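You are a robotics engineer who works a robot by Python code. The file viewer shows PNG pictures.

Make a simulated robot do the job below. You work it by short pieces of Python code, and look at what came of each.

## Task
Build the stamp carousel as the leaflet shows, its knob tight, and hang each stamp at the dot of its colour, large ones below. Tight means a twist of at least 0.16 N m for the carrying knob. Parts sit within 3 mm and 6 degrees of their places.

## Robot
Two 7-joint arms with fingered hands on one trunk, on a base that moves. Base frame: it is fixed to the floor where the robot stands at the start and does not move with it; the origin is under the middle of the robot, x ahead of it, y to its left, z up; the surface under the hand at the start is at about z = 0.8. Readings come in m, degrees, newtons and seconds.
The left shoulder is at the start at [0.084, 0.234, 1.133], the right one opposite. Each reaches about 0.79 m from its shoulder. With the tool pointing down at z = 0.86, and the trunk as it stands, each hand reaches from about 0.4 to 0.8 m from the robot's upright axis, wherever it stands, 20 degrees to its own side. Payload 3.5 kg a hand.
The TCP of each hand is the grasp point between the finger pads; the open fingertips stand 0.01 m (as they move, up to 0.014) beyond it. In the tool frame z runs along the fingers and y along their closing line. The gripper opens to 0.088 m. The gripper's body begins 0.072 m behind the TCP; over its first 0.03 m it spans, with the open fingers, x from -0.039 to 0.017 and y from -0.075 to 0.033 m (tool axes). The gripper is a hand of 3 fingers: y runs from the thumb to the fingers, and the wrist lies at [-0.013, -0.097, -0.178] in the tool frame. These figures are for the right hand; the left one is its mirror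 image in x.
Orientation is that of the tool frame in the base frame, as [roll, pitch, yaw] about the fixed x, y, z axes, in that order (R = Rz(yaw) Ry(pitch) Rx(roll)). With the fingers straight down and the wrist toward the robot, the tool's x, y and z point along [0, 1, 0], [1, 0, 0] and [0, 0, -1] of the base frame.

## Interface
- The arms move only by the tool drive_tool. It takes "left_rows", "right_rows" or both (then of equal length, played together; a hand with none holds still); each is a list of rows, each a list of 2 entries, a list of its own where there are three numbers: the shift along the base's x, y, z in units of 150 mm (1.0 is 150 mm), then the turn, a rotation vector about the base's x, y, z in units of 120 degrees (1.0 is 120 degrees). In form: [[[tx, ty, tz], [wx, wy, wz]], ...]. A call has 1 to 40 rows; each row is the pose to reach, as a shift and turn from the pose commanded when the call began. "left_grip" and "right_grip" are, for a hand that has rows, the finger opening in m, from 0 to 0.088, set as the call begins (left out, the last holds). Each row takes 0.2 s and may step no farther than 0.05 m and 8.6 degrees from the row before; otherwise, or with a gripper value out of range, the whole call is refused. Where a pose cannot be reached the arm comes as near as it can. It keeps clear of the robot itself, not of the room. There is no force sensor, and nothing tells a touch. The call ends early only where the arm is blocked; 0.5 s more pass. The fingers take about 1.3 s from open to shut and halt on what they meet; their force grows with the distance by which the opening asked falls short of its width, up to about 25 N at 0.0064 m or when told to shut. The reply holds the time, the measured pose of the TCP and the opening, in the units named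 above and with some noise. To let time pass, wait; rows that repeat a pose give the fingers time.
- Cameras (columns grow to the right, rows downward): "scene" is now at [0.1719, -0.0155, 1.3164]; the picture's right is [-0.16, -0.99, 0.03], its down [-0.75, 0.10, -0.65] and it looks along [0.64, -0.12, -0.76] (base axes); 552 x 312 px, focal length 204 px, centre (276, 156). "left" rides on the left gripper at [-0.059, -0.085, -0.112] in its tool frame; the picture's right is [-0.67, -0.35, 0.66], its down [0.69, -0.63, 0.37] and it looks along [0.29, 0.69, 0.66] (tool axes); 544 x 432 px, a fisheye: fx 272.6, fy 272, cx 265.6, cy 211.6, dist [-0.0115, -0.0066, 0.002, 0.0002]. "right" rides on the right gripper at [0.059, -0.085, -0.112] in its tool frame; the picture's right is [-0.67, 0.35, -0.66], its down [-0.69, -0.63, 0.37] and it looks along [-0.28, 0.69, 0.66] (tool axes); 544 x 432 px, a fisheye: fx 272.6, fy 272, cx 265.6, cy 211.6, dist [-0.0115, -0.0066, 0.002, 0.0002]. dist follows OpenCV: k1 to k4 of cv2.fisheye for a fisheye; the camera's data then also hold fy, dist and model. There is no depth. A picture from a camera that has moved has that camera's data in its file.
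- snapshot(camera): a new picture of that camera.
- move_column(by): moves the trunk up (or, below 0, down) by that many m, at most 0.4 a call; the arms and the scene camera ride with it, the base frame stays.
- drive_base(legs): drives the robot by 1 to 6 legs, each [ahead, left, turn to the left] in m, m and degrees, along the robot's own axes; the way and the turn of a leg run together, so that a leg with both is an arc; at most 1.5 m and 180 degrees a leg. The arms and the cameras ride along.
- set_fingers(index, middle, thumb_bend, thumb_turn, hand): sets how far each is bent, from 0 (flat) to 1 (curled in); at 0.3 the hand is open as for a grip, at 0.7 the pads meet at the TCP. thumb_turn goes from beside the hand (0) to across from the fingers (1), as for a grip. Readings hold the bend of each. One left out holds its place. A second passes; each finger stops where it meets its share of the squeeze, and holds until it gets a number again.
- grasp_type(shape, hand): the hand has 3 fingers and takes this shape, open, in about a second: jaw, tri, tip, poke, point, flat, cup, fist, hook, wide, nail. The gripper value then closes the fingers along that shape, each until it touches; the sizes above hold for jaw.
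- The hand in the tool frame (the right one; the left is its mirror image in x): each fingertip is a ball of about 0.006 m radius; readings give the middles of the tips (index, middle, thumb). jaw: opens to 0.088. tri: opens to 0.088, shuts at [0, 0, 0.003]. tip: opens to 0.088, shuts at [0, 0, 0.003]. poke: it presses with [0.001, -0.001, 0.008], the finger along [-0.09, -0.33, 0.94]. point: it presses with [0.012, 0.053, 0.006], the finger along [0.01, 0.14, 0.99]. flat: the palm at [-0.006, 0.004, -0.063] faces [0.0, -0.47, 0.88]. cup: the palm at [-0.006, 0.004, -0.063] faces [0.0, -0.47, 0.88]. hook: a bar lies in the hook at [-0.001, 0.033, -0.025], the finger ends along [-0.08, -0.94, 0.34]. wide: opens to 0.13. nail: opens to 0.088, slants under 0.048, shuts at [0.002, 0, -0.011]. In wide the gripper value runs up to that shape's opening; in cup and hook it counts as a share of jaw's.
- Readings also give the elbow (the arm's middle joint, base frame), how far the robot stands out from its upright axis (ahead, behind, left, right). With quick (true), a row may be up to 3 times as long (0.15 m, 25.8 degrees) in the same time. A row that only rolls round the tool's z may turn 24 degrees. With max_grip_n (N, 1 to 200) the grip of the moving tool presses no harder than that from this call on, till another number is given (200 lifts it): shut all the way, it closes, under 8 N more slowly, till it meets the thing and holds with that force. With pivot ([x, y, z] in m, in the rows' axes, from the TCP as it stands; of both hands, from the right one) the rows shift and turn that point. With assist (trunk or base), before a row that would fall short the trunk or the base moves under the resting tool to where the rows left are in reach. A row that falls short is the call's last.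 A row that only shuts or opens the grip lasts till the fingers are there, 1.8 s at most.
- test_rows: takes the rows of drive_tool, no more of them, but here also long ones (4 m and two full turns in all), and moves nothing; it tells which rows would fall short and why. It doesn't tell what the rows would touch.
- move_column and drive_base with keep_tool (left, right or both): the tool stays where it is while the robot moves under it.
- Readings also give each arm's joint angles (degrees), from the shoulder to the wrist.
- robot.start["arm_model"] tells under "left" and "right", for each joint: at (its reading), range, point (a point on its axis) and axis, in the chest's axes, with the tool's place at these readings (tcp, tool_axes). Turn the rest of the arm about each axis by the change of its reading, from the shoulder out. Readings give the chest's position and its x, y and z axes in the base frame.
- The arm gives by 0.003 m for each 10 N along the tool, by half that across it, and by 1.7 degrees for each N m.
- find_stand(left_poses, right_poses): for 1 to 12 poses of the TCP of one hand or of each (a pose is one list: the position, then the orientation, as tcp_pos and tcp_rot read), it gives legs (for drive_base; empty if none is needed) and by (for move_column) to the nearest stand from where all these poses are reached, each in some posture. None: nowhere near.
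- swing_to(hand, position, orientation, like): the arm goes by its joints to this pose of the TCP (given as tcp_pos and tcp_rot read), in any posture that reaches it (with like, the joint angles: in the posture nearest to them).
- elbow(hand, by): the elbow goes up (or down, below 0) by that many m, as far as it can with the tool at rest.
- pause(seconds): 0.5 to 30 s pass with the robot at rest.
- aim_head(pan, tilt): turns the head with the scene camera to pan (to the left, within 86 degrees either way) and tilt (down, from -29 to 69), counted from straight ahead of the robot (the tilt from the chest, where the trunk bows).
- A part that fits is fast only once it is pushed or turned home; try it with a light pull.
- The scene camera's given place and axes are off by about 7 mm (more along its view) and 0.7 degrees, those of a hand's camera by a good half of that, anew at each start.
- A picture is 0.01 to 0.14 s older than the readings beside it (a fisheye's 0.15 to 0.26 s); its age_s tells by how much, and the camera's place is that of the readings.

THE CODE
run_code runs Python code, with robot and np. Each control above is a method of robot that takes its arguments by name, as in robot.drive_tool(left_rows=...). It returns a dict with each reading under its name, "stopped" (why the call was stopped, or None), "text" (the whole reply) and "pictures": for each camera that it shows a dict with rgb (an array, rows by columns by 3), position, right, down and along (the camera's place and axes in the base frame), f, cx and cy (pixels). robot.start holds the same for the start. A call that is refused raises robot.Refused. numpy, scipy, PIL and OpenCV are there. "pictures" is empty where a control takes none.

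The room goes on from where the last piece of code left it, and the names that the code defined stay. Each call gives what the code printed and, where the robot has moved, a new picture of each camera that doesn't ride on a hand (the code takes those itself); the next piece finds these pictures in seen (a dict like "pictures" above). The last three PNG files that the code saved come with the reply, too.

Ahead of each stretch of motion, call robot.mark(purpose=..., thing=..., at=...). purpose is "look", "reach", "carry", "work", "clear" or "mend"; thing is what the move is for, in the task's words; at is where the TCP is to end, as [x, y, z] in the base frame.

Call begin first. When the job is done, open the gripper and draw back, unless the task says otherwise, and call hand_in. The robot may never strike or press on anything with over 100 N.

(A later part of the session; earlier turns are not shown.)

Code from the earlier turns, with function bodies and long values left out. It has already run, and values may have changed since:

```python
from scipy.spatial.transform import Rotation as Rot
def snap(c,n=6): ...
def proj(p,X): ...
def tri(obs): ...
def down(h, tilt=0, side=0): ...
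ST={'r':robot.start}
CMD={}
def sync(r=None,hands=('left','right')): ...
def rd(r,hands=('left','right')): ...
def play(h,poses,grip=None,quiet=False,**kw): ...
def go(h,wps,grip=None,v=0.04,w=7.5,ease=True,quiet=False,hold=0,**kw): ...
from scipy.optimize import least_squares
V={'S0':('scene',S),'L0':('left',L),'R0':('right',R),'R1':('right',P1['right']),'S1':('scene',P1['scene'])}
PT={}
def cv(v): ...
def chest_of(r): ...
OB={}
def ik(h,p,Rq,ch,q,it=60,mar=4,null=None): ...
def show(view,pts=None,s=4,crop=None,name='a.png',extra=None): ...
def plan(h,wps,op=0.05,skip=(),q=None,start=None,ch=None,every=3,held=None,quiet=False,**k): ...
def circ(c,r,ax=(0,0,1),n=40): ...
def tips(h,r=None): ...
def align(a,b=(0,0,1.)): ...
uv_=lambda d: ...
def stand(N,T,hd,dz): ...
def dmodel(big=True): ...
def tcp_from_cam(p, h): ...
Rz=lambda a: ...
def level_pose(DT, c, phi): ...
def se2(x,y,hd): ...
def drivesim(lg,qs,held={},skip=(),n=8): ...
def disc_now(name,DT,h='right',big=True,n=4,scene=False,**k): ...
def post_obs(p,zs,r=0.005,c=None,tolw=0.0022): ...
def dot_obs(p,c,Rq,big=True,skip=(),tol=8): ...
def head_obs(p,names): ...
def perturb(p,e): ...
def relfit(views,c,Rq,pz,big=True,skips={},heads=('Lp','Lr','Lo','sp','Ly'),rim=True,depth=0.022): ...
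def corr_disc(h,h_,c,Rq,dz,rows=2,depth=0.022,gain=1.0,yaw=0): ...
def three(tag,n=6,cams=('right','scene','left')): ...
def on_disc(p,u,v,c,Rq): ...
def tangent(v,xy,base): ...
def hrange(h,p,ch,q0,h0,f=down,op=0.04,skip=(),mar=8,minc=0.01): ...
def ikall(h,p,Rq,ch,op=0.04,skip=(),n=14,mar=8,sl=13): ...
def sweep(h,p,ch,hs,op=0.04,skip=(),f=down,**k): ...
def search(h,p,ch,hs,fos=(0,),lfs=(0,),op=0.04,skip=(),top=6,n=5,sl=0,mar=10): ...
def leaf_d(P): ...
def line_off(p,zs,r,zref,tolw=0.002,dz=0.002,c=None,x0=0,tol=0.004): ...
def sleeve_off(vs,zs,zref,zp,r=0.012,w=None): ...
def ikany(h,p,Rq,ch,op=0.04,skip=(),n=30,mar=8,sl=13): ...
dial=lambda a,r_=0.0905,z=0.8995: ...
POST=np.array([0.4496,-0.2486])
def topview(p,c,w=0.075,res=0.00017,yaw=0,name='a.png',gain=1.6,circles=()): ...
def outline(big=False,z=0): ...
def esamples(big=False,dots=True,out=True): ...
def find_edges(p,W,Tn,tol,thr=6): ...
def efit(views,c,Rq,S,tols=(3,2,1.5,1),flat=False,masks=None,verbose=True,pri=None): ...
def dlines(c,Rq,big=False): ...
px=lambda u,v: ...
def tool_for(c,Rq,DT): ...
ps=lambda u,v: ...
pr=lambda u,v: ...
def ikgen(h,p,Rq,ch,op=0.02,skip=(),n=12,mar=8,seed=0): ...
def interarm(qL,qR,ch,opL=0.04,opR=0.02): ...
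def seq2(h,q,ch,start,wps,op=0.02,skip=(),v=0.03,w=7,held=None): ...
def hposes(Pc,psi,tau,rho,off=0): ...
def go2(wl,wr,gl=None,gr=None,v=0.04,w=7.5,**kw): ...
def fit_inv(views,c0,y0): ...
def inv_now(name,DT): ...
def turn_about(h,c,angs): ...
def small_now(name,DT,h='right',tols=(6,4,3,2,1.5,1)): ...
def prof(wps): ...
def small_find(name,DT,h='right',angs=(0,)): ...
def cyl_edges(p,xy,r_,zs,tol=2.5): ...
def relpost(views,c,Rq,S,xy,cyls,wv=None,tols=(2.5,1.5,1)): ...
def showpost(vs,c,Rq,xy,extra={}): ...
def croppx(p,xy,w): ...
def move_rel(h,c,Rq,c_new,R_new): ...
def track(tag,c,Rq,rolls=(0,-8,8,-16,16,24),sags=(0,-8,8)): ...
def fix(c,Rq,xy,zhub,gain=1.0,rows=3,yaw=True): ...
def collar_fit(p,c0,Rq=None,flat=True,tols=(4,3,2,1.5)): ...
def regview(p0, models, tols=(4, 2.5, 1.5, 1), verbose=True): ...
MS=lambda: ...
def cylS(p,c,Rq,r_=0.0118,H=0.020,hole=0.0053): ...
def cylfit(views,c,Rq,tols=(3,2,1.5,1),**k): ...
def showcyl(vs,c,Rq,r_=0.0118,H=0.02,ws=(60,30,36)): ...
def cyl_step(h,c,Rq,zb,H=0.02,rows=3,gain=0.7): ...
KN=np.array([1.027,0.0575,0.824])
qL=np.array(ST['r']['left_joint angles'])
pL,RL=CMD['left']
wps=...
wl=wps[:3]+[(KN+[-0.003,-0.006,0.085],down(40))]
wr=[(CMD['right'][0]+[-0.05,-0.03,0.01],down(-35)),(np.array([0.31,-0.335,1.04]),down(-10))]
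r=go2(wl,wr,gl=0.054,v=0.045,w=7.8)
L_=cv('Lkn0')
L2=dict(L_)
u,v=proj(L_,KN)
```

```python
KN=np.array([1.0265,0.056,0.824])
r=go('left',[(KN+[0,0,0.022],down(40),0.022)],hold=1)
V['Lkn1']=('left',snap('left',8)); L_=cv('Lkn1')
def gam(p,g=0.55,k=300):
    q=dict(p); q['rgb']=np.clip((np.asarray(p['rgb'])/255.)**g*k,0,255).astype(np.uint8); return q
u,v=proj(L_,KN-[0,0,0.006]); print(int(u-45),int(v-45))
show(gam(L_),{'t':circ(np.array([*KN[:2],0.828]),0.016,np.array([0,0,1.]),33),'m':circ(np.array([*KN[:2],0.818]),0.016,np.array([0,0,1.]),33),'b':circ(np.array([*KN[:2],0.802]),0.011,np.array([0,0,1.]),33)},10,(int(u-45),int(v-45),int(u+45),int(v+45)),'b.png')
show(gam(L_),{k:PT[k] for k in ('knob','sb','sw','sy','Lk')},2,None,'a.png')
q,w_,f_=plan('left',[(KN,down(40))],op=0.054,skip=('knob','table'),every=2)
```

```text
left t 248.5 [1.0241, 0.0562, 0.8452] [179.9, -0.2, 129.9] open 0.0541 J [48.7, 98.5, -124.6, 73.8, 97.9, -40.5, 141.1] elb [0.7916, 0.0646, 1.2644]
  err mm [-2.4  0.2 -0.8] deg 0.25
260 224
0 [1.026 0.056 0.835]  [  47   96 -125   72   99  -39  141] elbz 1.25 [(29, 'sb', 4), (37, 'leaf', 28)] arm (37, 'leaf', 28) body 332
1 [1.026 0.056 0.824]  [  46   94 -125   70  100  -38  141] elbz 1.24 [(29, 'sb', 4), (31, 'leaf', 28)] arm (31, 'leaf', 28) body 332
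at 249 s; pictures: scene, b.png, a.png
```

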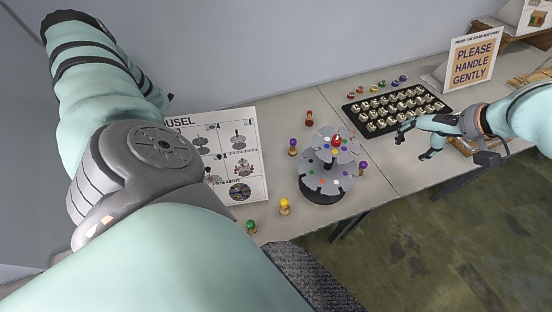

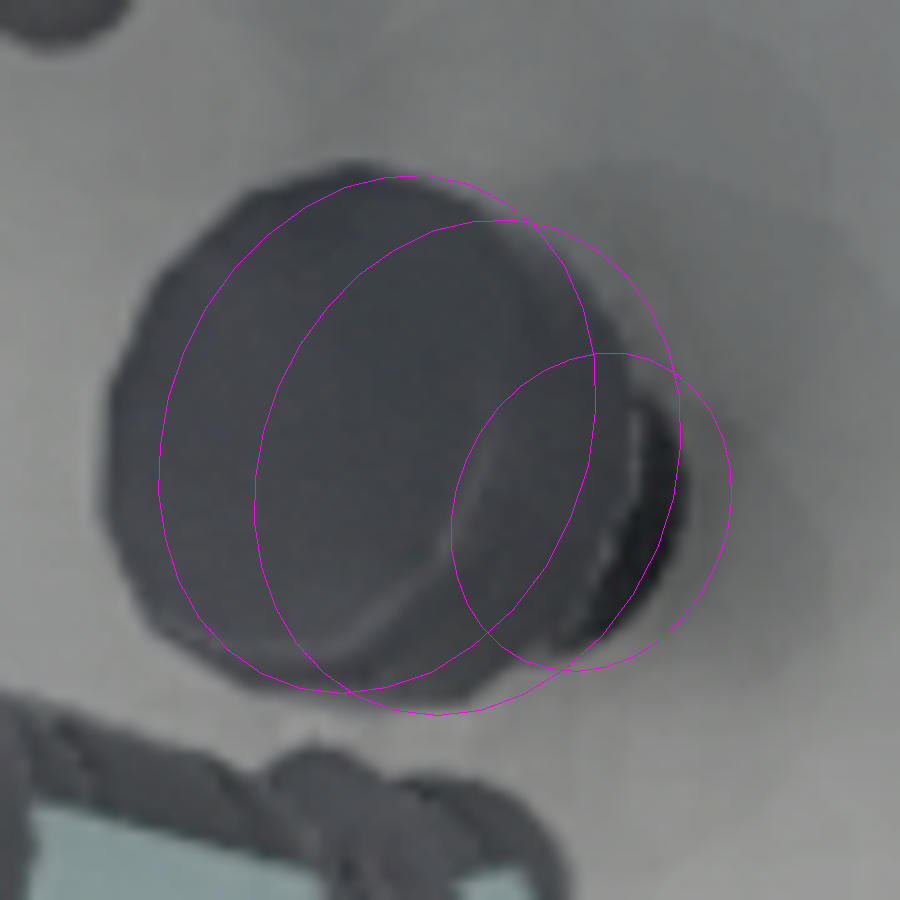

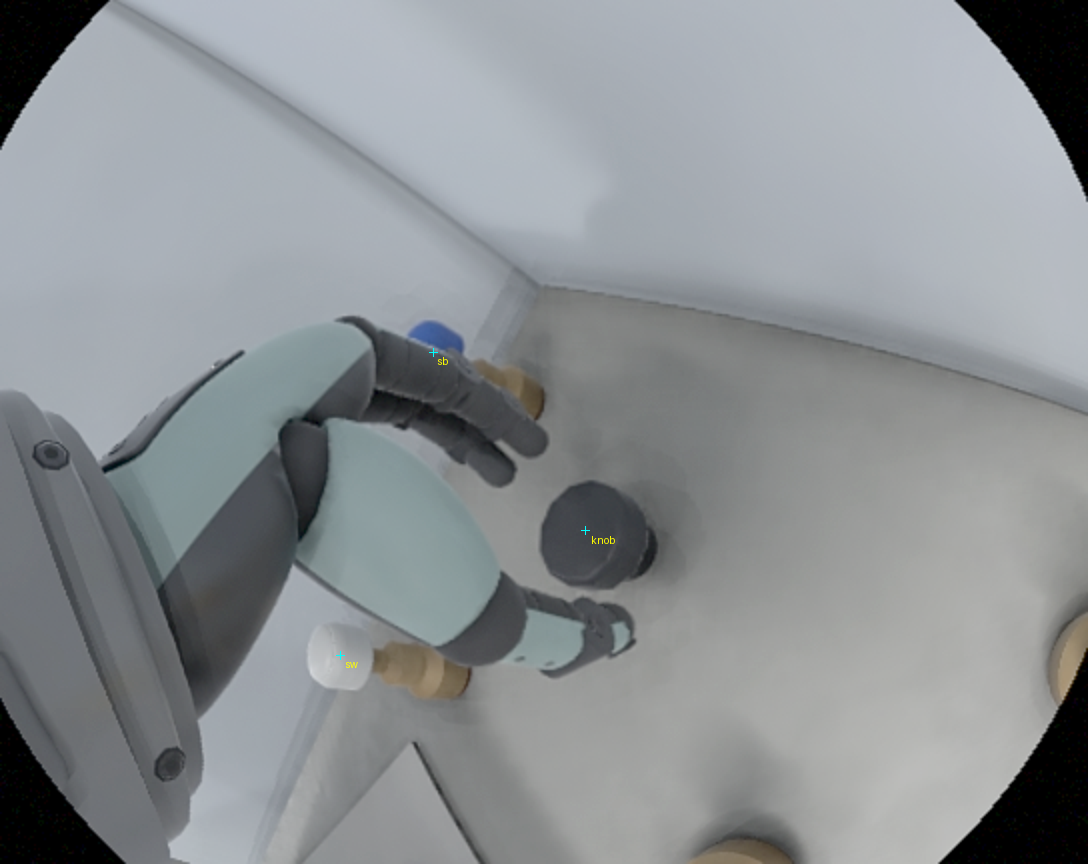

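```python
def knobS(p,c,Rq,g):
    rh,th,rs,H=g; d=Rq.inv().apply(np.array(c)-p['position']); a=np.degrees(np.arctan2(d[1],d[0]))
    A=[(a+b,0,0) for b in range(-85,86,8)]+[(a+180+b,0,1) for b in list(range(-85,-44,8))+list(range(45,86,8))]+[(a+180+b,1,2) for b in range(-55,56,8)]
    return A
def knobP(A,g):
    rh,th,rs,H=g; return np.array([(rh,rs)[k]*uv_(a)-[0,0,(0.001,th,H)[l]] for a,k,l in A]),np.array([uv_(a+90) for a,k,l in A])
def knobfit(views,c,Rq,g,free=True,tilt=False,tols=(4,3,2,1.5)):
    c=np.array(c,float); g=np.array(g,float)
    for tol in tols:
        data=[]
        for p in views:
            A=knobS(p,c,Rq,g); X,Tn=knobP(A,g); E=find_edges(p,c+Rq.apply(X),Rq.apply(Tn),tol,thr=5); data.append((p,[A[e[0]] for e in E],np.array([e[1] for e in E]),np.array([e[2] for e in E])))
        def f(x):
            R2=Rot.from_rotvec([x[7],x[8],0])*Rq
            return np.concatenate([((proj(p,c+x[:3]+R2.apply(knobP(A,g+x[3:7])[0]))-U)*Nn).sum(1)/0.4 for p,A,U,Nn in data]+[x[3:7]/(0.003 if free else 1e-6),x[7:]/(0.1 if tilt else 1e-5)])
        s=least_squares(f,np.zeros(9),loss='soft_l1',x_scale=[.001]*7+[.02]*2); c=c+s.x[:3]; g=g+s.x[3:7]; Rq=Rot.from_rotvec([s.x[7],s.x[8],0])*Rq
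    print('knob top',np.round(c,4),'g',np.round(g*1000,1),'tilt',np.round(np.degrees(np.arcsin(Rq.apply([0,0,1])[:2])),1),'med %.2f'%(np.median(np.abs(s.fun))*.4),len(s.fun))
    return c,Rq,g
def klines(c,Rq,g):
    nz=Rq.apply([0,0,1.]); return {'t':circ(c-0.001*nz,g[0],nz,33),'m':circ(c-g[1]*nz,g[0],nz,33),'b':circ(c-g[3]*nz,g[2],nz,33)}
v0,v1=cv('Lkn0'),cv('Lkn1'); u0,w0=proj(v0,[1.027,0.0575,0.824])
X,res=tri([(v0,int(u0-40)+38.8-.5,int(w0-40)+40.0-.5),(v1,260+31.5-.5,224+41.5-.5)]); print(X,res)
ckn,Rkn,gk=knobfit([v0,v1],X,Rz(0),[0.0155,0.011,0.011,0.027])
show(gam(v1),klines(ckn,Rkn,gk),10,(260,224,350,314),'b.png'); show(gam(v0),klines(ckn,Rkn,gk),10,(int(u0-40),int(w0-40),int(u0+40),int(w0+40)),'a.png')
t_,Rh=tcp_from_cam(V['Lkn1'][1],'left'); print(t_,Rh.inv().apply(ckn-t_))
```

```text
[1.0251 0.0515 0.8389] [array([-0. ,  0.1]), array([ 0. , -0.1])]
knob top [1.0239 0.0499 0.8426] g [14.9 10.8 10.7 24.5] tilt [-0.  0.] med 0.27 102
[1.0242 0.0579 0.8439] [-0.0059 -0.0053  0.0013]
at 249 s; pictures: b.png, a.png
```

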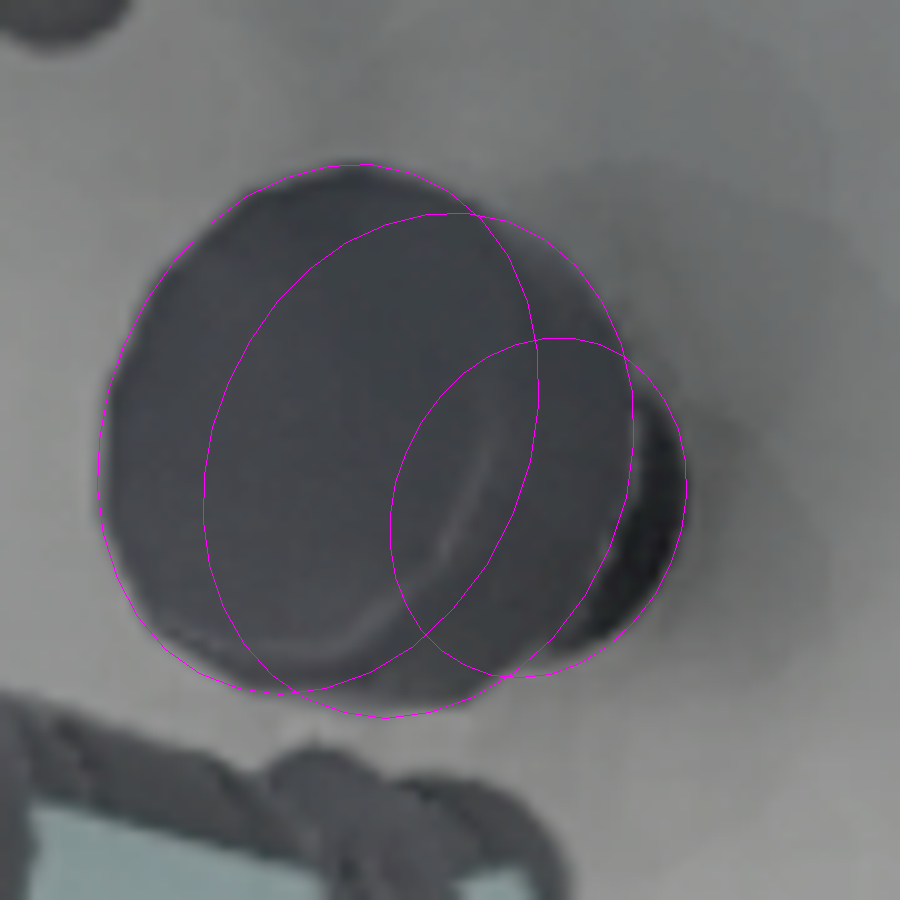

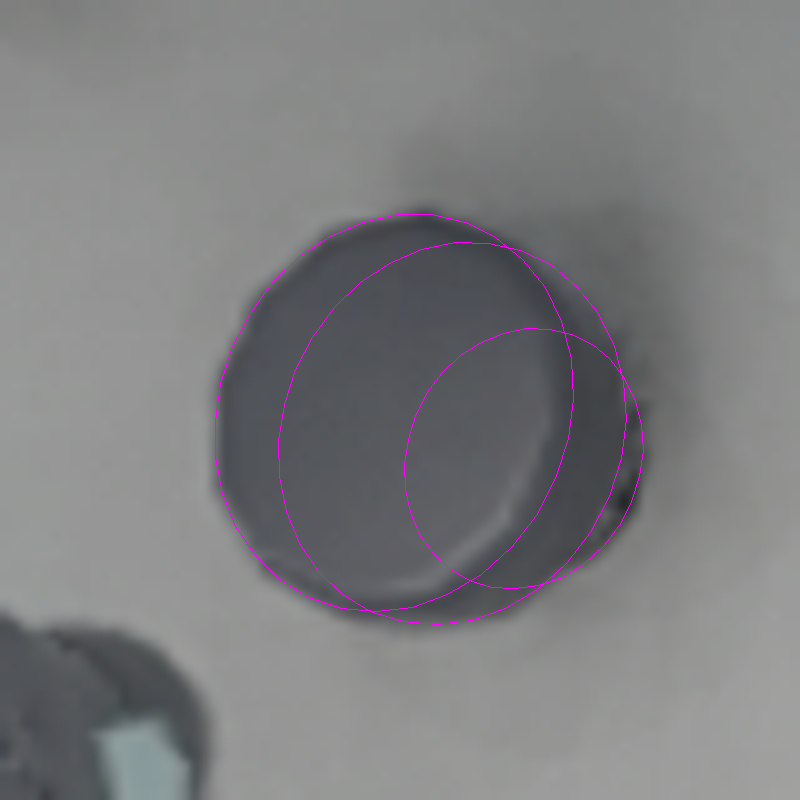

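```python
GK=np.array([0.0166,0.012,0.012,0.0273])
p,Rq=CMD['left']; pg=p+Rq.apply([-0.0007,0.0044,0.0172])
r=go('left',[(pg,Rq,0.009)],hold=1)
V['Lkn2']=('left',snap('left',8)); L_=cv('Lkn2'); t_,Rh=tcp_from_cam(V['Lkn2'][1],'left')
ckn,Rkn,_=knobfit([L_],t_+Rh.apply([0.001,-0.0005,-0.003]),Rz(0),GK,free=False); print(Rh.inv().apply(ckn-t_))
tp=tips('left'); pts=klines(ckn,Rkn,GK); pts.update(i=tp[0],m=tp[1],th=tp[2])
u,v=proj(L_,ckn); show(gam(L_),pts,7,(int(u-55),int(v-60),int(u+75),int(v+65)),'b.png')
```

```text
left t 249.6 [1.0277, 0.0593, 0.8291] [179.9, -0.2, 129.9] open 0.0541 J [45.6, 94.9, -124.6, 70.1, 100.2, -37.6, 139.6] elb [0.7939, 0.0593, 1.2456]
  err mm [-2.6  1.   0.3] deg 0.25
knob top [1.0267 0.0599 0.8285] g [16.6 12.  12.  27.3] tilt [-0. -0.] med 0.20 54
[ 0.0009  0.0001 -0.0022]
at 250 s; pictures: scene, b.png
```

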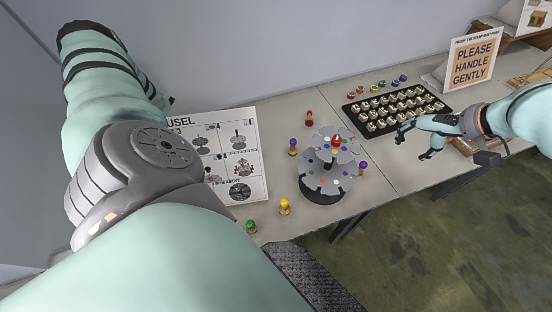

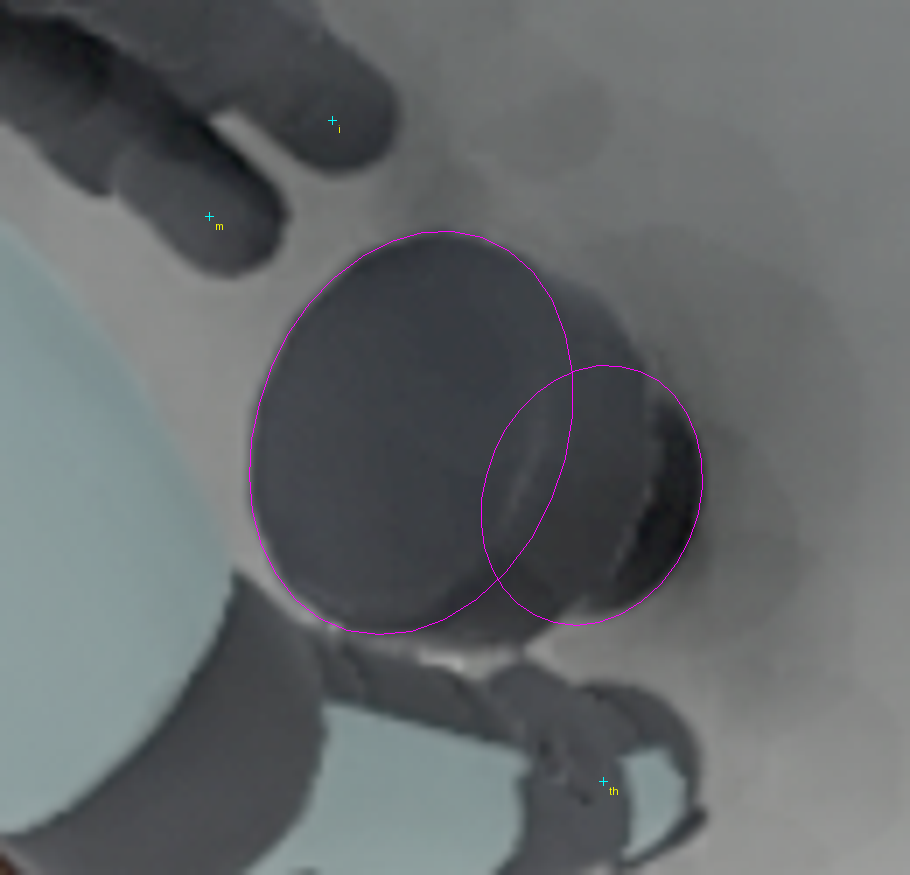

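```python
p,Rq=CMD['left']; p=p-[0,0,0.0008]
r=play('left',[(p,Rq)],grip=0.0,max_grip_n=15); print(r['left_fingertips'])
OB.pop('knob',None)
robot.mark(purpose='carry',thing='knob',at=[float(POST[0]),float(POST[1]),1.072])
r=go('left',[(p+[-0.002,-0.003,0.03],Rq,0.012)],hold=2); print(r['left_fingertips'])
V['Lkn3']=('left',snap('left',8)); L_=cv('Lkn3'); t_,Rh=tcp_from_cam(V['Lkn3'][1],'left')
ckn,Rkn,_=knobfit([L_],t_+Rh.apply([0.001,-0.001,-0.003]),Rz(0),GK,free=False,tilt=True); DTk=(Rh.inv().apply(ckn-t_),Rh.inv()*Rkn); print(DTk[0],DTk[1].apply([0,0,1]))
u,v=proj(L_,ckn); show(gam(L_),klines(ckn,Rkn,GK),7,(int(u-55),int(v-60),int(u+75),int(v+65)),'b.png')
heldK=np.array([[0,0,0.005,0.018],[0,0,0.018,0.012]])
H0=-70; pTk=np.array([*POST,1.085])
wk=[(p+[-0.006,-0.01,0.10],down(38)),(np.array([0.975,-0.04,0.95]),down(25)),(np.array([0.90,-0.15,1.0]),down(-5)),(np.array([0.78,-0.26,1.09]),down(-40)),(np.array([0.60,-0.28,1.12]),down(-65)),(pTk+[0.02,0,0.015],down(H0)),(pTk,down(H0))]
q,w_,f_=plan('left',wk+[(pTk-[0,0,0.02],down(H0))]+[(pTk-[0,0,0.02],down(H0-a)) for a in (45,90,135)],op=0.03,skip=('table','post','col'),every=6,held=heldK); print(w_,f_)
print(interarm(q,np.array(r['right_joint angles']),chest_of(r)))
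```

```text
left t 251.5 [1.0295, 0.0586, 0.8274] [179.9, -0.2, 129.9] open 0.0244 J [45.5, 94.7, -124.6, 69.9, 100.4, -37.5, 139.5] elb [0.794, 0.0593, 1.2444]
  err mm [-0.8  0.3 -0.6] deg 0.25
[[-0.005, 0.0172, 0.0032], [0.0102, 0.0174, 0.0029], [-0.0002, -0.0211, 0.003]]
left t 253.1 [1.0277, 0.0555, 0.8578] [179.9, -0.2, 129.9] open 0.0239 J [49.5, 100.7, -123.3, 75.1, 97.8, -42.4, 140.4] elb [0.7919, 0.0726, 1.2718]
  err mm [-0.6  0.2 -0.2] deg 0.25
[[-0.005, 0.0172, 0.0032], [0.0093, 0.0172, 0.0028], [-0.0002, -0.0211, 0.003]]
knob top [1.0233 0.0554 0.8596] g [16.6 12.  12.  27.3] tilt [-2.2 -1.4] med 0.22 48
[ 0.0005 -0.0018 -0.0038] [ 0.0091 -0.0438 -0.999 ]
0 [1.027 0.054 0.873]  [  52  103 -123   77   97  -45  140] elbz 1.28 [(45, 'sb', 4), (50, 'back', 17)] arm (50, 'back', 17) body 331
6 [1.008 0.019 0.935]  [  60  115 -115   89   91  -59  141] elbz 1.32 [(58, 'back', 6), (67, 'Lk', 2)] arm (65, 'back', 17) body 325
12 [ 0.965 -0.054  0.957]  [  65  115 -108   98   86  -69  142] elbz 1.33 [(61, 'back', 6), (65, 'Lk', 33)] arm (87, 'leaf', 30) body 324
18 [ 0.92  -0.12   0.986]  [  70  116 -103  106   81  -73  135] elbz 1.33 [(70, 'back', 6), (94, 'leaf', 16)] arm (94, 'leaf', 16) body 323
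24 [ 0.869 -0.179  1.023]  [ 75 115 -97 112  81 -76 124] elbz 1.33 [(92, 'back', 6), (103, 'leaf', 15)] arm (103, 'leaf', 15) body 321
30 [ 0.811 -0.231  1.067]  [ 80 113 -91 115  85 -78 113] elbz 1.33 [(122, 'back', 7), (122, 'leaf', 15)] arm (122, 'leaf', 15) body 301
36 [ 0.74  -0.264  1.097]  [ 85 108 -87 119  88 -81 106] elbz 1.33 [(104, 'leaf', 2), (155, 'wall', 24)] arm (128, 'leaf', 14) body 272
42 [ 0.652 -0.274  1.111]  [ 89 102 -84 127  91 -86 108] elbz 1.33 [(93, 'leaf', 2), (151, 'd_on', 33)] arm (132, 'leaf', 14) body 224
48 [ 0.565 -0.272  1.115]  [ 93  93 -83 133  94 -93 117] elbz 1.33 [(87, 'd_on', 33), (126, 'leaf', 32)] arm (158, 'leaf', 14) body 170
54 [ 0.479 -0.251  1.101]  [  97   78  -85  138   97 -103  136] elbz 1.33 [(56, 'd_on', 33), (80, 'slL', 33)] arm (158, 'd_on', 13) body 112
60 [ 0.45  -0.249  1.065]  [  92   73  -86  139   87 -100  135] elbz 1.31 [(20, 'd_on', 33), (42, 'slL', 33)] arm (122, 'd_on', 13) body 106
66 [ 0.45  -0.249  1.065]  [ 86  79 -81 139  79 -83 108] elbz 1.30 [(20, 'd_on', 33), (42, 'slL', 33)] arm (122, 'd_on', 13) body 116
72 [ 0.45  -0.249  1.065]  [ 83  84 -79 137  79 -65  79] elbz 1.30 [(20, 'd_on', 33), (42, 'slL', 33)] arm (122, 'd_on', 13) body 122
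78 [ 0.45  -0.249  1.065]  [ 81  86 -78 133  89 -52  46] elbz 1.30 [(20, 'd_on', 33), (42, 'slL', 33)] arm (122, 'd_on', 13) body 129
84 [ 0.45  -0.249  1.065]  [ 80  86 -77 127 109 -48  11] elbz 1.30 [(20, 'd_on', 33), (42, 'slL', 33)] arm (122, 'd_on', 13) body 152
90 [ 0.45  -0.249  1.065]  [ 77  83 -74 119 129 -56 -17] elbz 1.29 [(20, 'd_on', 33), (42, 'slL', 33)] arm (122, 'd_on', 13) body 183
96 [ 0.45  -0.249  1.065]  [ 76  78 -71 112 143 -69 -35] elbz 1.27 [(20, 'd_on', 33), (42, 'slL', 33)] arm (122, 'd_on', 13) body 217
102 [ 0.45  -0.249  1.065]  [ 77  73 -70 105 153 -83 -47] elbz 1.27 [(20, 'd_on', 33), (42, 'slL', 33)] arm (122, 'd_on', 13) body 226
103 [ 0.45  -0.249  1.065]  [ 77  72 -71 104 154 -86 -49] elbz 1.26 [(20, 'd_on', 33), (42, 'slL', 33)] arm (122, 'd_on', 13) body 225
(20, 'd_on', 33) False
(91, 7, 6)
at 253 s; pictures: scene, b.png
```

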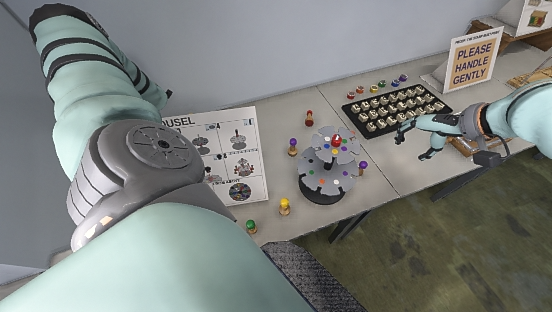

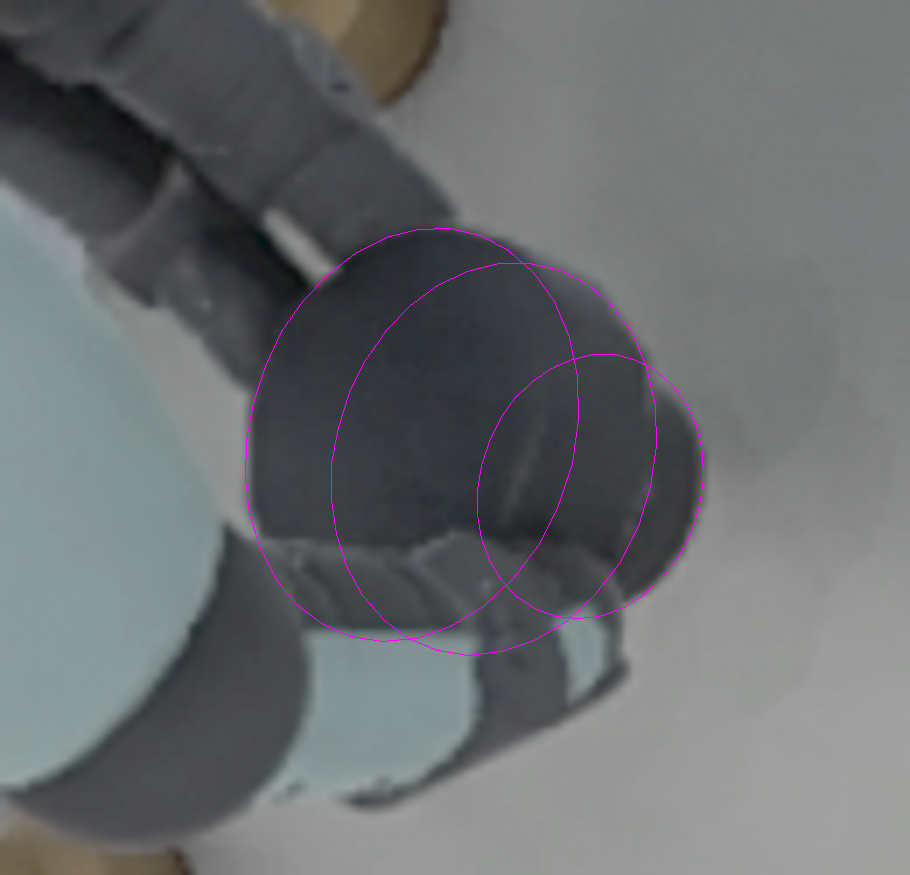

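```python
r=go('left',wk,v=0.045,w=7.8,hold=1); print(r['left_fingertips'])
R_,S_,L_=three('kn4',8)
vs=[regview(p_,MS()) for p_ in (R_,S_,L_)]
t_,Rh=tcp_from_cam(V['Lkn4'][1],'left'); ckn=t_+Rh.apply(DTk[0])+(vs[2]['position']-L_['position']); Rkn=Rot.from_rotvec(-align(Rh.apply(DTk[1].apply([0,0,1]))).as_rotvec())
def showk(vs,c,Rq,ws=(40,30,60)):
    pts=klines(c,Rq,GK); pts['tip']=circ(np.array([*POST,1.046]),0.004,np.array([0,0,1.]),33); pts['col']=circ(np.array([*POST,1.032]),0.0118,np.array([0,0,1.]),33)
    for p_,nm,w in zip(vs,('c.png','b.png','a.png'),ws):
        u,v=proj(p_,np.array([*POST,1.055])); show(gam(p_,0.7,270),pts,450/w,(int(u-w),int(v-w),int(u+w),int(v+w)),nm)
showk(vs,ckn,Rkn); print(ckn)
```

```text
left t 258.2 [0.4493, -0.2486, 1.0847] [179.9, -0.2, 20.2] open 0.0227 J [97.1, 71.9, -85.8, 138.7, 96.5, -106.8, 144.3] elb [0.701, -0.0975, 1.3315]
  err mm [-0.3  0.  -0.3] deg 0.3
[[-0.0065, 0.0173, 0.0046], [0.0099, 0.0161, 0.0025], [-0.0015, -0.0215, 0.0019]]
  reg [ 1.8 -1.8 -4.4] inl 206 / 308
  reg [ 0.7  0.7 -0.5] inl 253 / 308
  reg [-0.2 -0.1 -2.5] inl 196 / 308
[ 0.4506 -0.2474  1.0842]
at 258 s; pictures: scene, c.png, b.png, a.png
```

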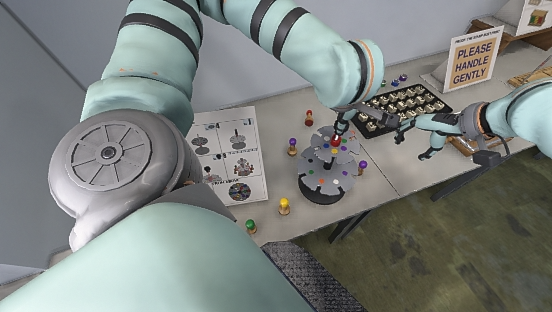

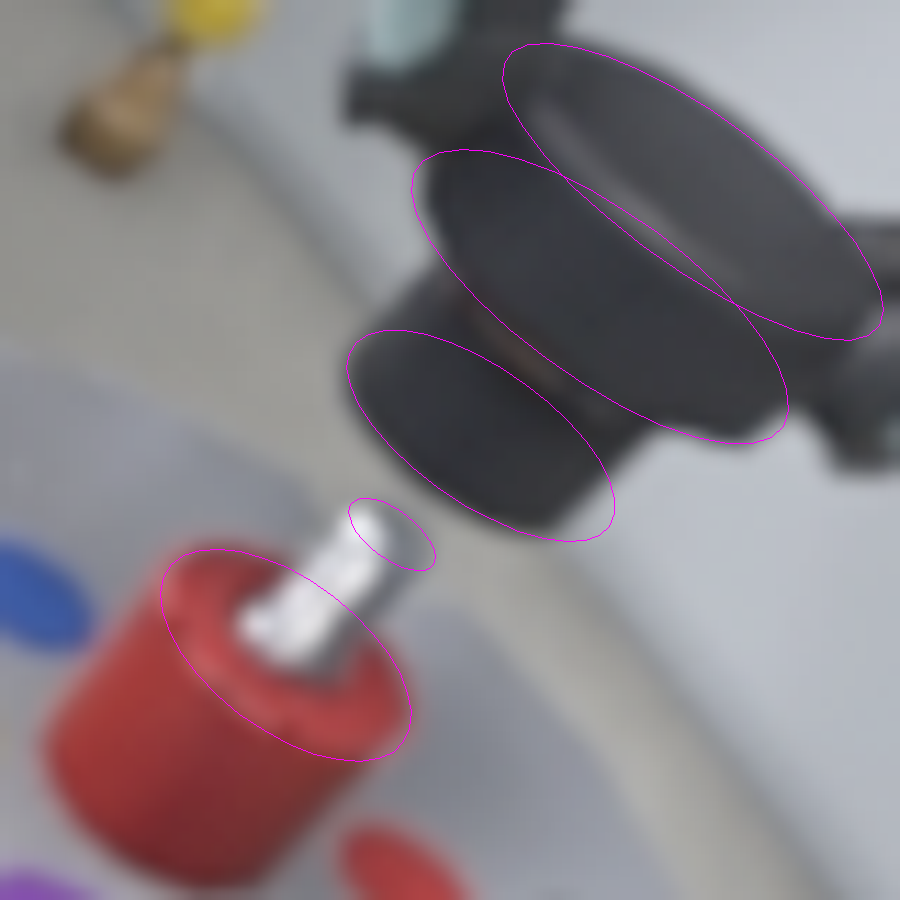

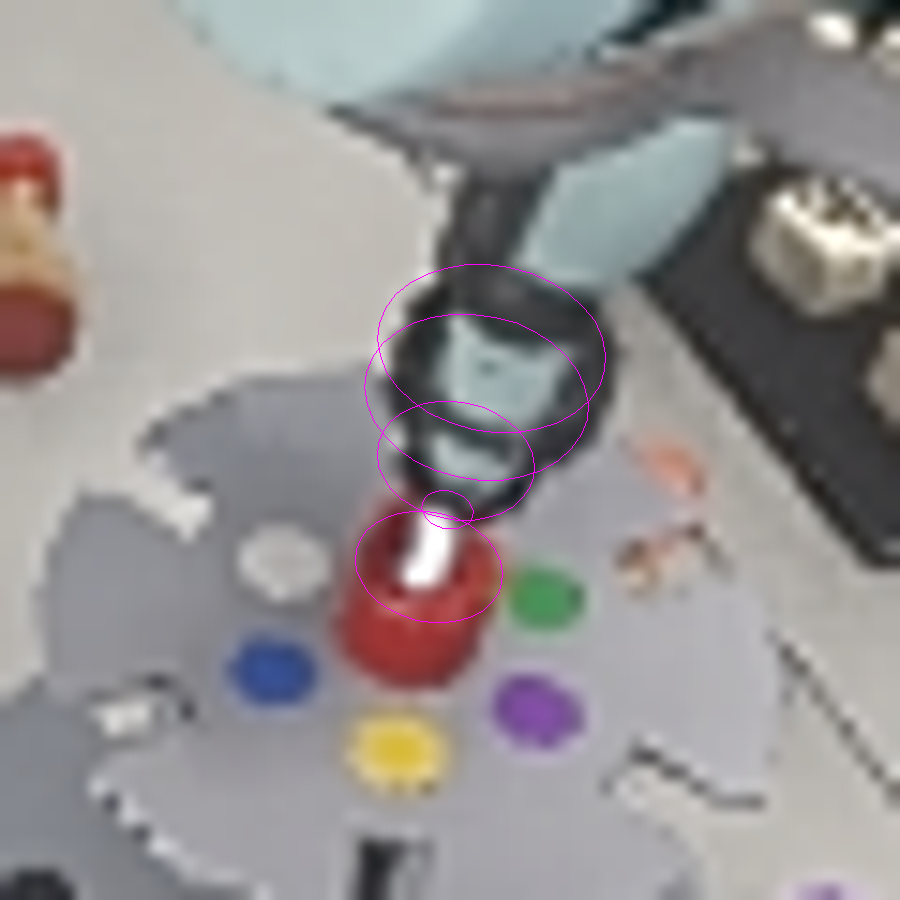

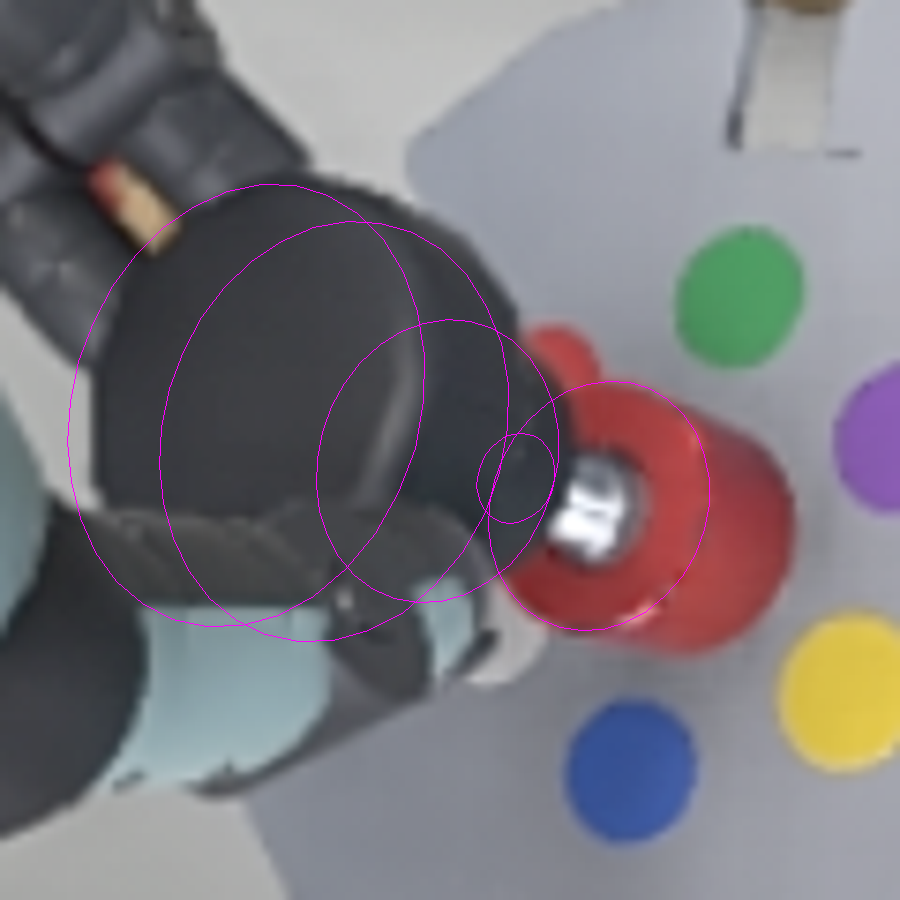

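```python
def knobS(p,c,Rq,g):
    rh,th,rs,H=g; d=Rq.inv().apply(np.array(c)-p['position']); a=np.degrees(np.arctan2(d[1],d[0])); el=np.degrees(np.arctan2(-d[2],np.hypot(d[0],d[1])))
    A=[(a+b,0,0) for b in range(-80,81,8)]+[(a+180+b,0,1) for b in list(range(-85,-44,8))+list(range(45,86,8))]+[(a+180+b,1,2) for b in range(-72,73,8)]
    if el<35: A+=[(a+s*93,1,l) for s in (1,-1) for l in (3,4,5,6)]
    return A
def knobP(A,g):
    rh,th,rs,H=g; zz=(0.001,th,H,H-0.002,H-0.004,H-0.006,H-0.008)
    return np.array([(rh,rs)[k]*uv_(a)-[0,0,zz[l]] for a,k,l in A]),np.array([uv_(a+90) if l<3 else [0,0,1.] for a,k,l in A])
ckn,Rkn,g2=knobfit([vs[0],vs[2]],ckn+[-0.001,-0.001,0],Rkn,[0.016,0.012,0.011,0.027],free=True,tilt=True,tols=(4,3,2,2,1.5))
GK=g2; showk(vs,ckn,Rkn); b=ckn-GK[3]*Rkn.apply([0,0,1]); print('bottom off',np.round((b[:2]-POST)*1000,1),b[2])
```

```text
knob top [ 0.4473 -0.2479  1.086 ] g [15.7 12.9 10.5 29.2] tilt [-1.  -0.8] med 0.14 113
bottom off [-1.7  1.1] 1.0568599190767987
at 258 s; pictures: c.png, b.png, a.png
```

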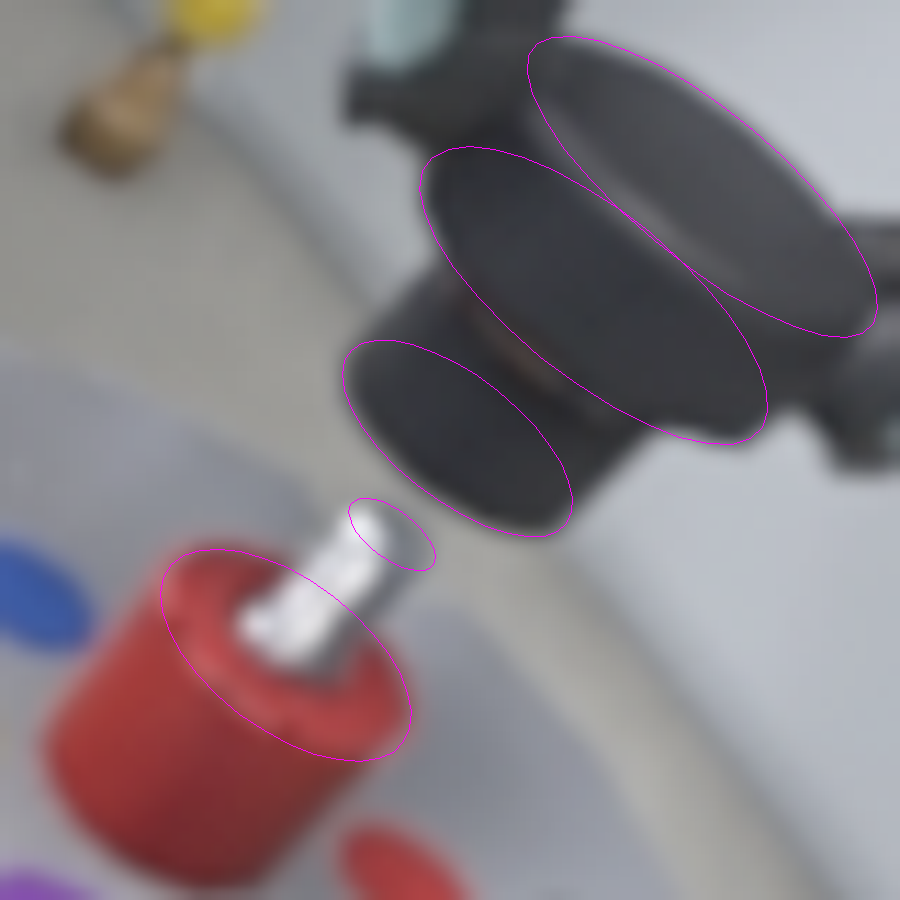

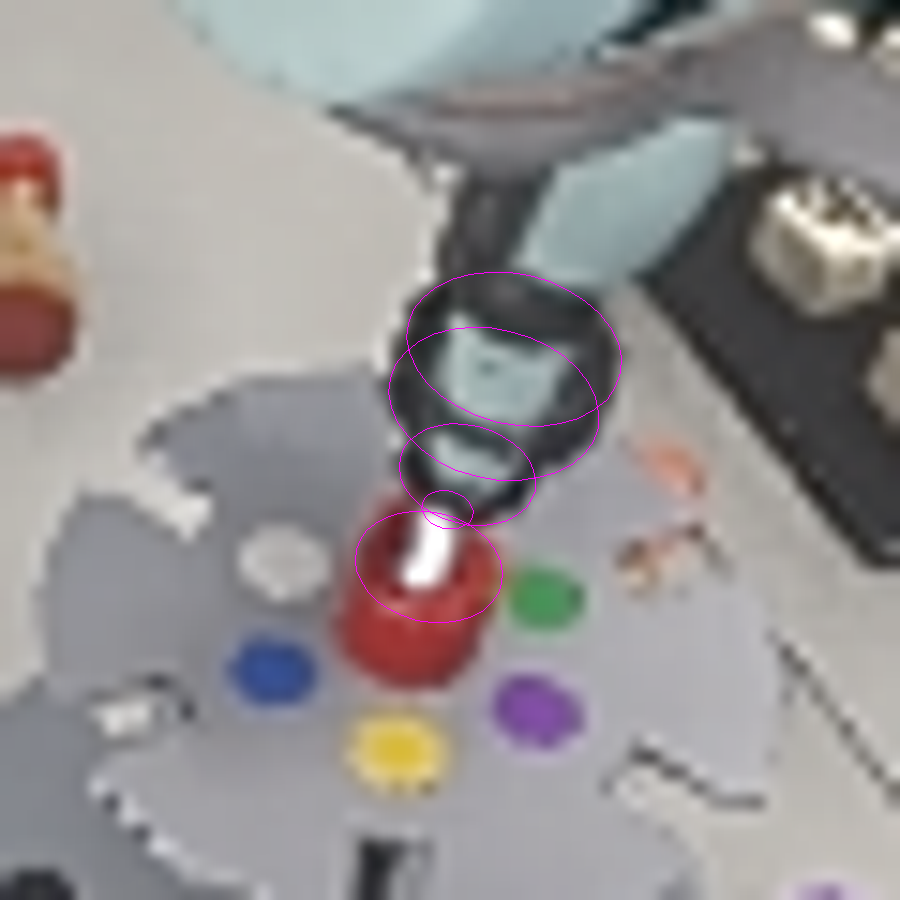

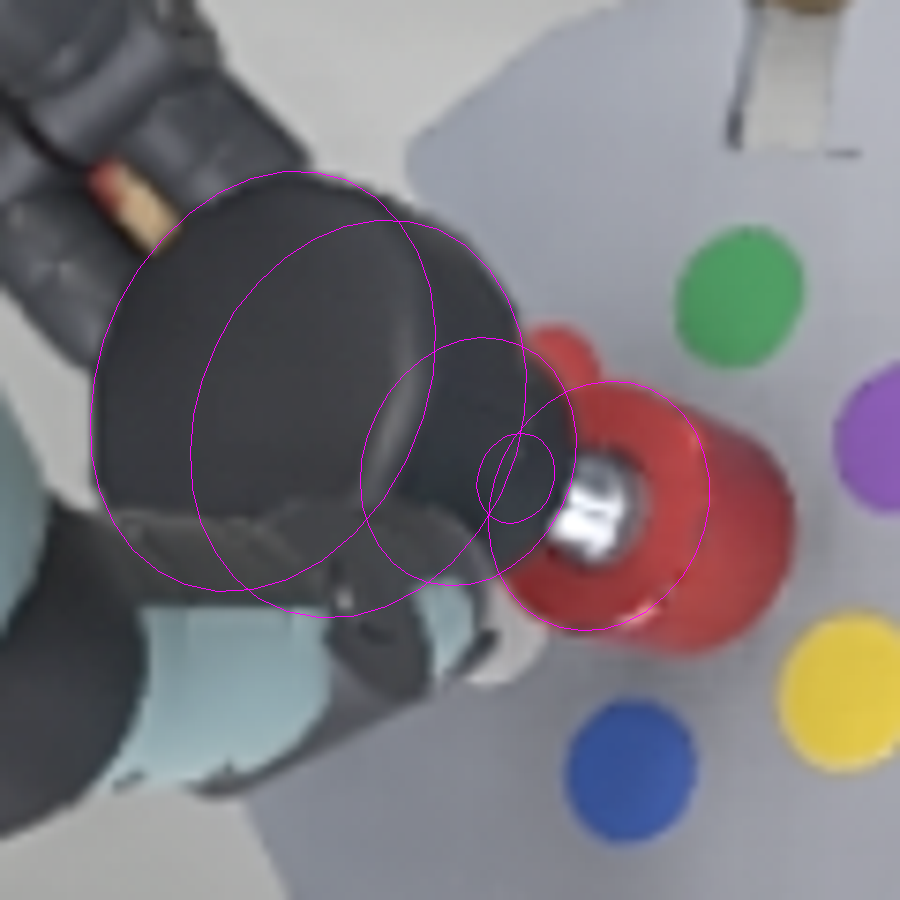

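```python
def knob_look(tag,c,Rq,tols=(3,2,1.5,1.2),use=(0,1,2)):
    vs=[regview(p_,MS(),verbose=False) for p_ in three(tag,8)]
    c,Rq,_=knobfit([vs[i] for i in use],c,Rq,GK,free=False,tilt=True,tols=tols); showk(vs,c,Rq)
    b=c-GK[3]*Rq.apply([0,0,1]); print('   bottom off',np.round((b[:2]-POST)*1000,1),'z %.4f'%b[2],ST['r']['left_fingertips']); return c,Rq,vs
ckn,Rkn=cyl_step('left',ckn,Rkn,1.0475,H=GK[3],gain=0.6)
ckn,Rkn,vs=knob_look('kn5',ckn,Rkn)
```

```text
left t 259.3 [0.45, -0.2503, 1.0765] [179.5, 0.8, 20.1] open 0.0226 J [94.9, 72.3, -86.0, 139.3, 93.1, -105.5, 144.5] elb [0.7036, -0.0997, 1.3233]
  err mm [-1.6 -0.8  0.9] deg 0.27
knob top [ 0.4495 -0.2491  1.0765] g [15.7 12.9 10.5 29.2] tilt [-0.1 -0.3] med 0.21 162
   bottom off [-0.1 -0.4] z 1.0473 [[-0.0065, 0.0173, 0.0046], [0.0099, 0.0161, 0.0025], [-0.0003, -0.021, 0.0023]]
at 259 s; pictures: scene, c.png, b.png, a.png
```

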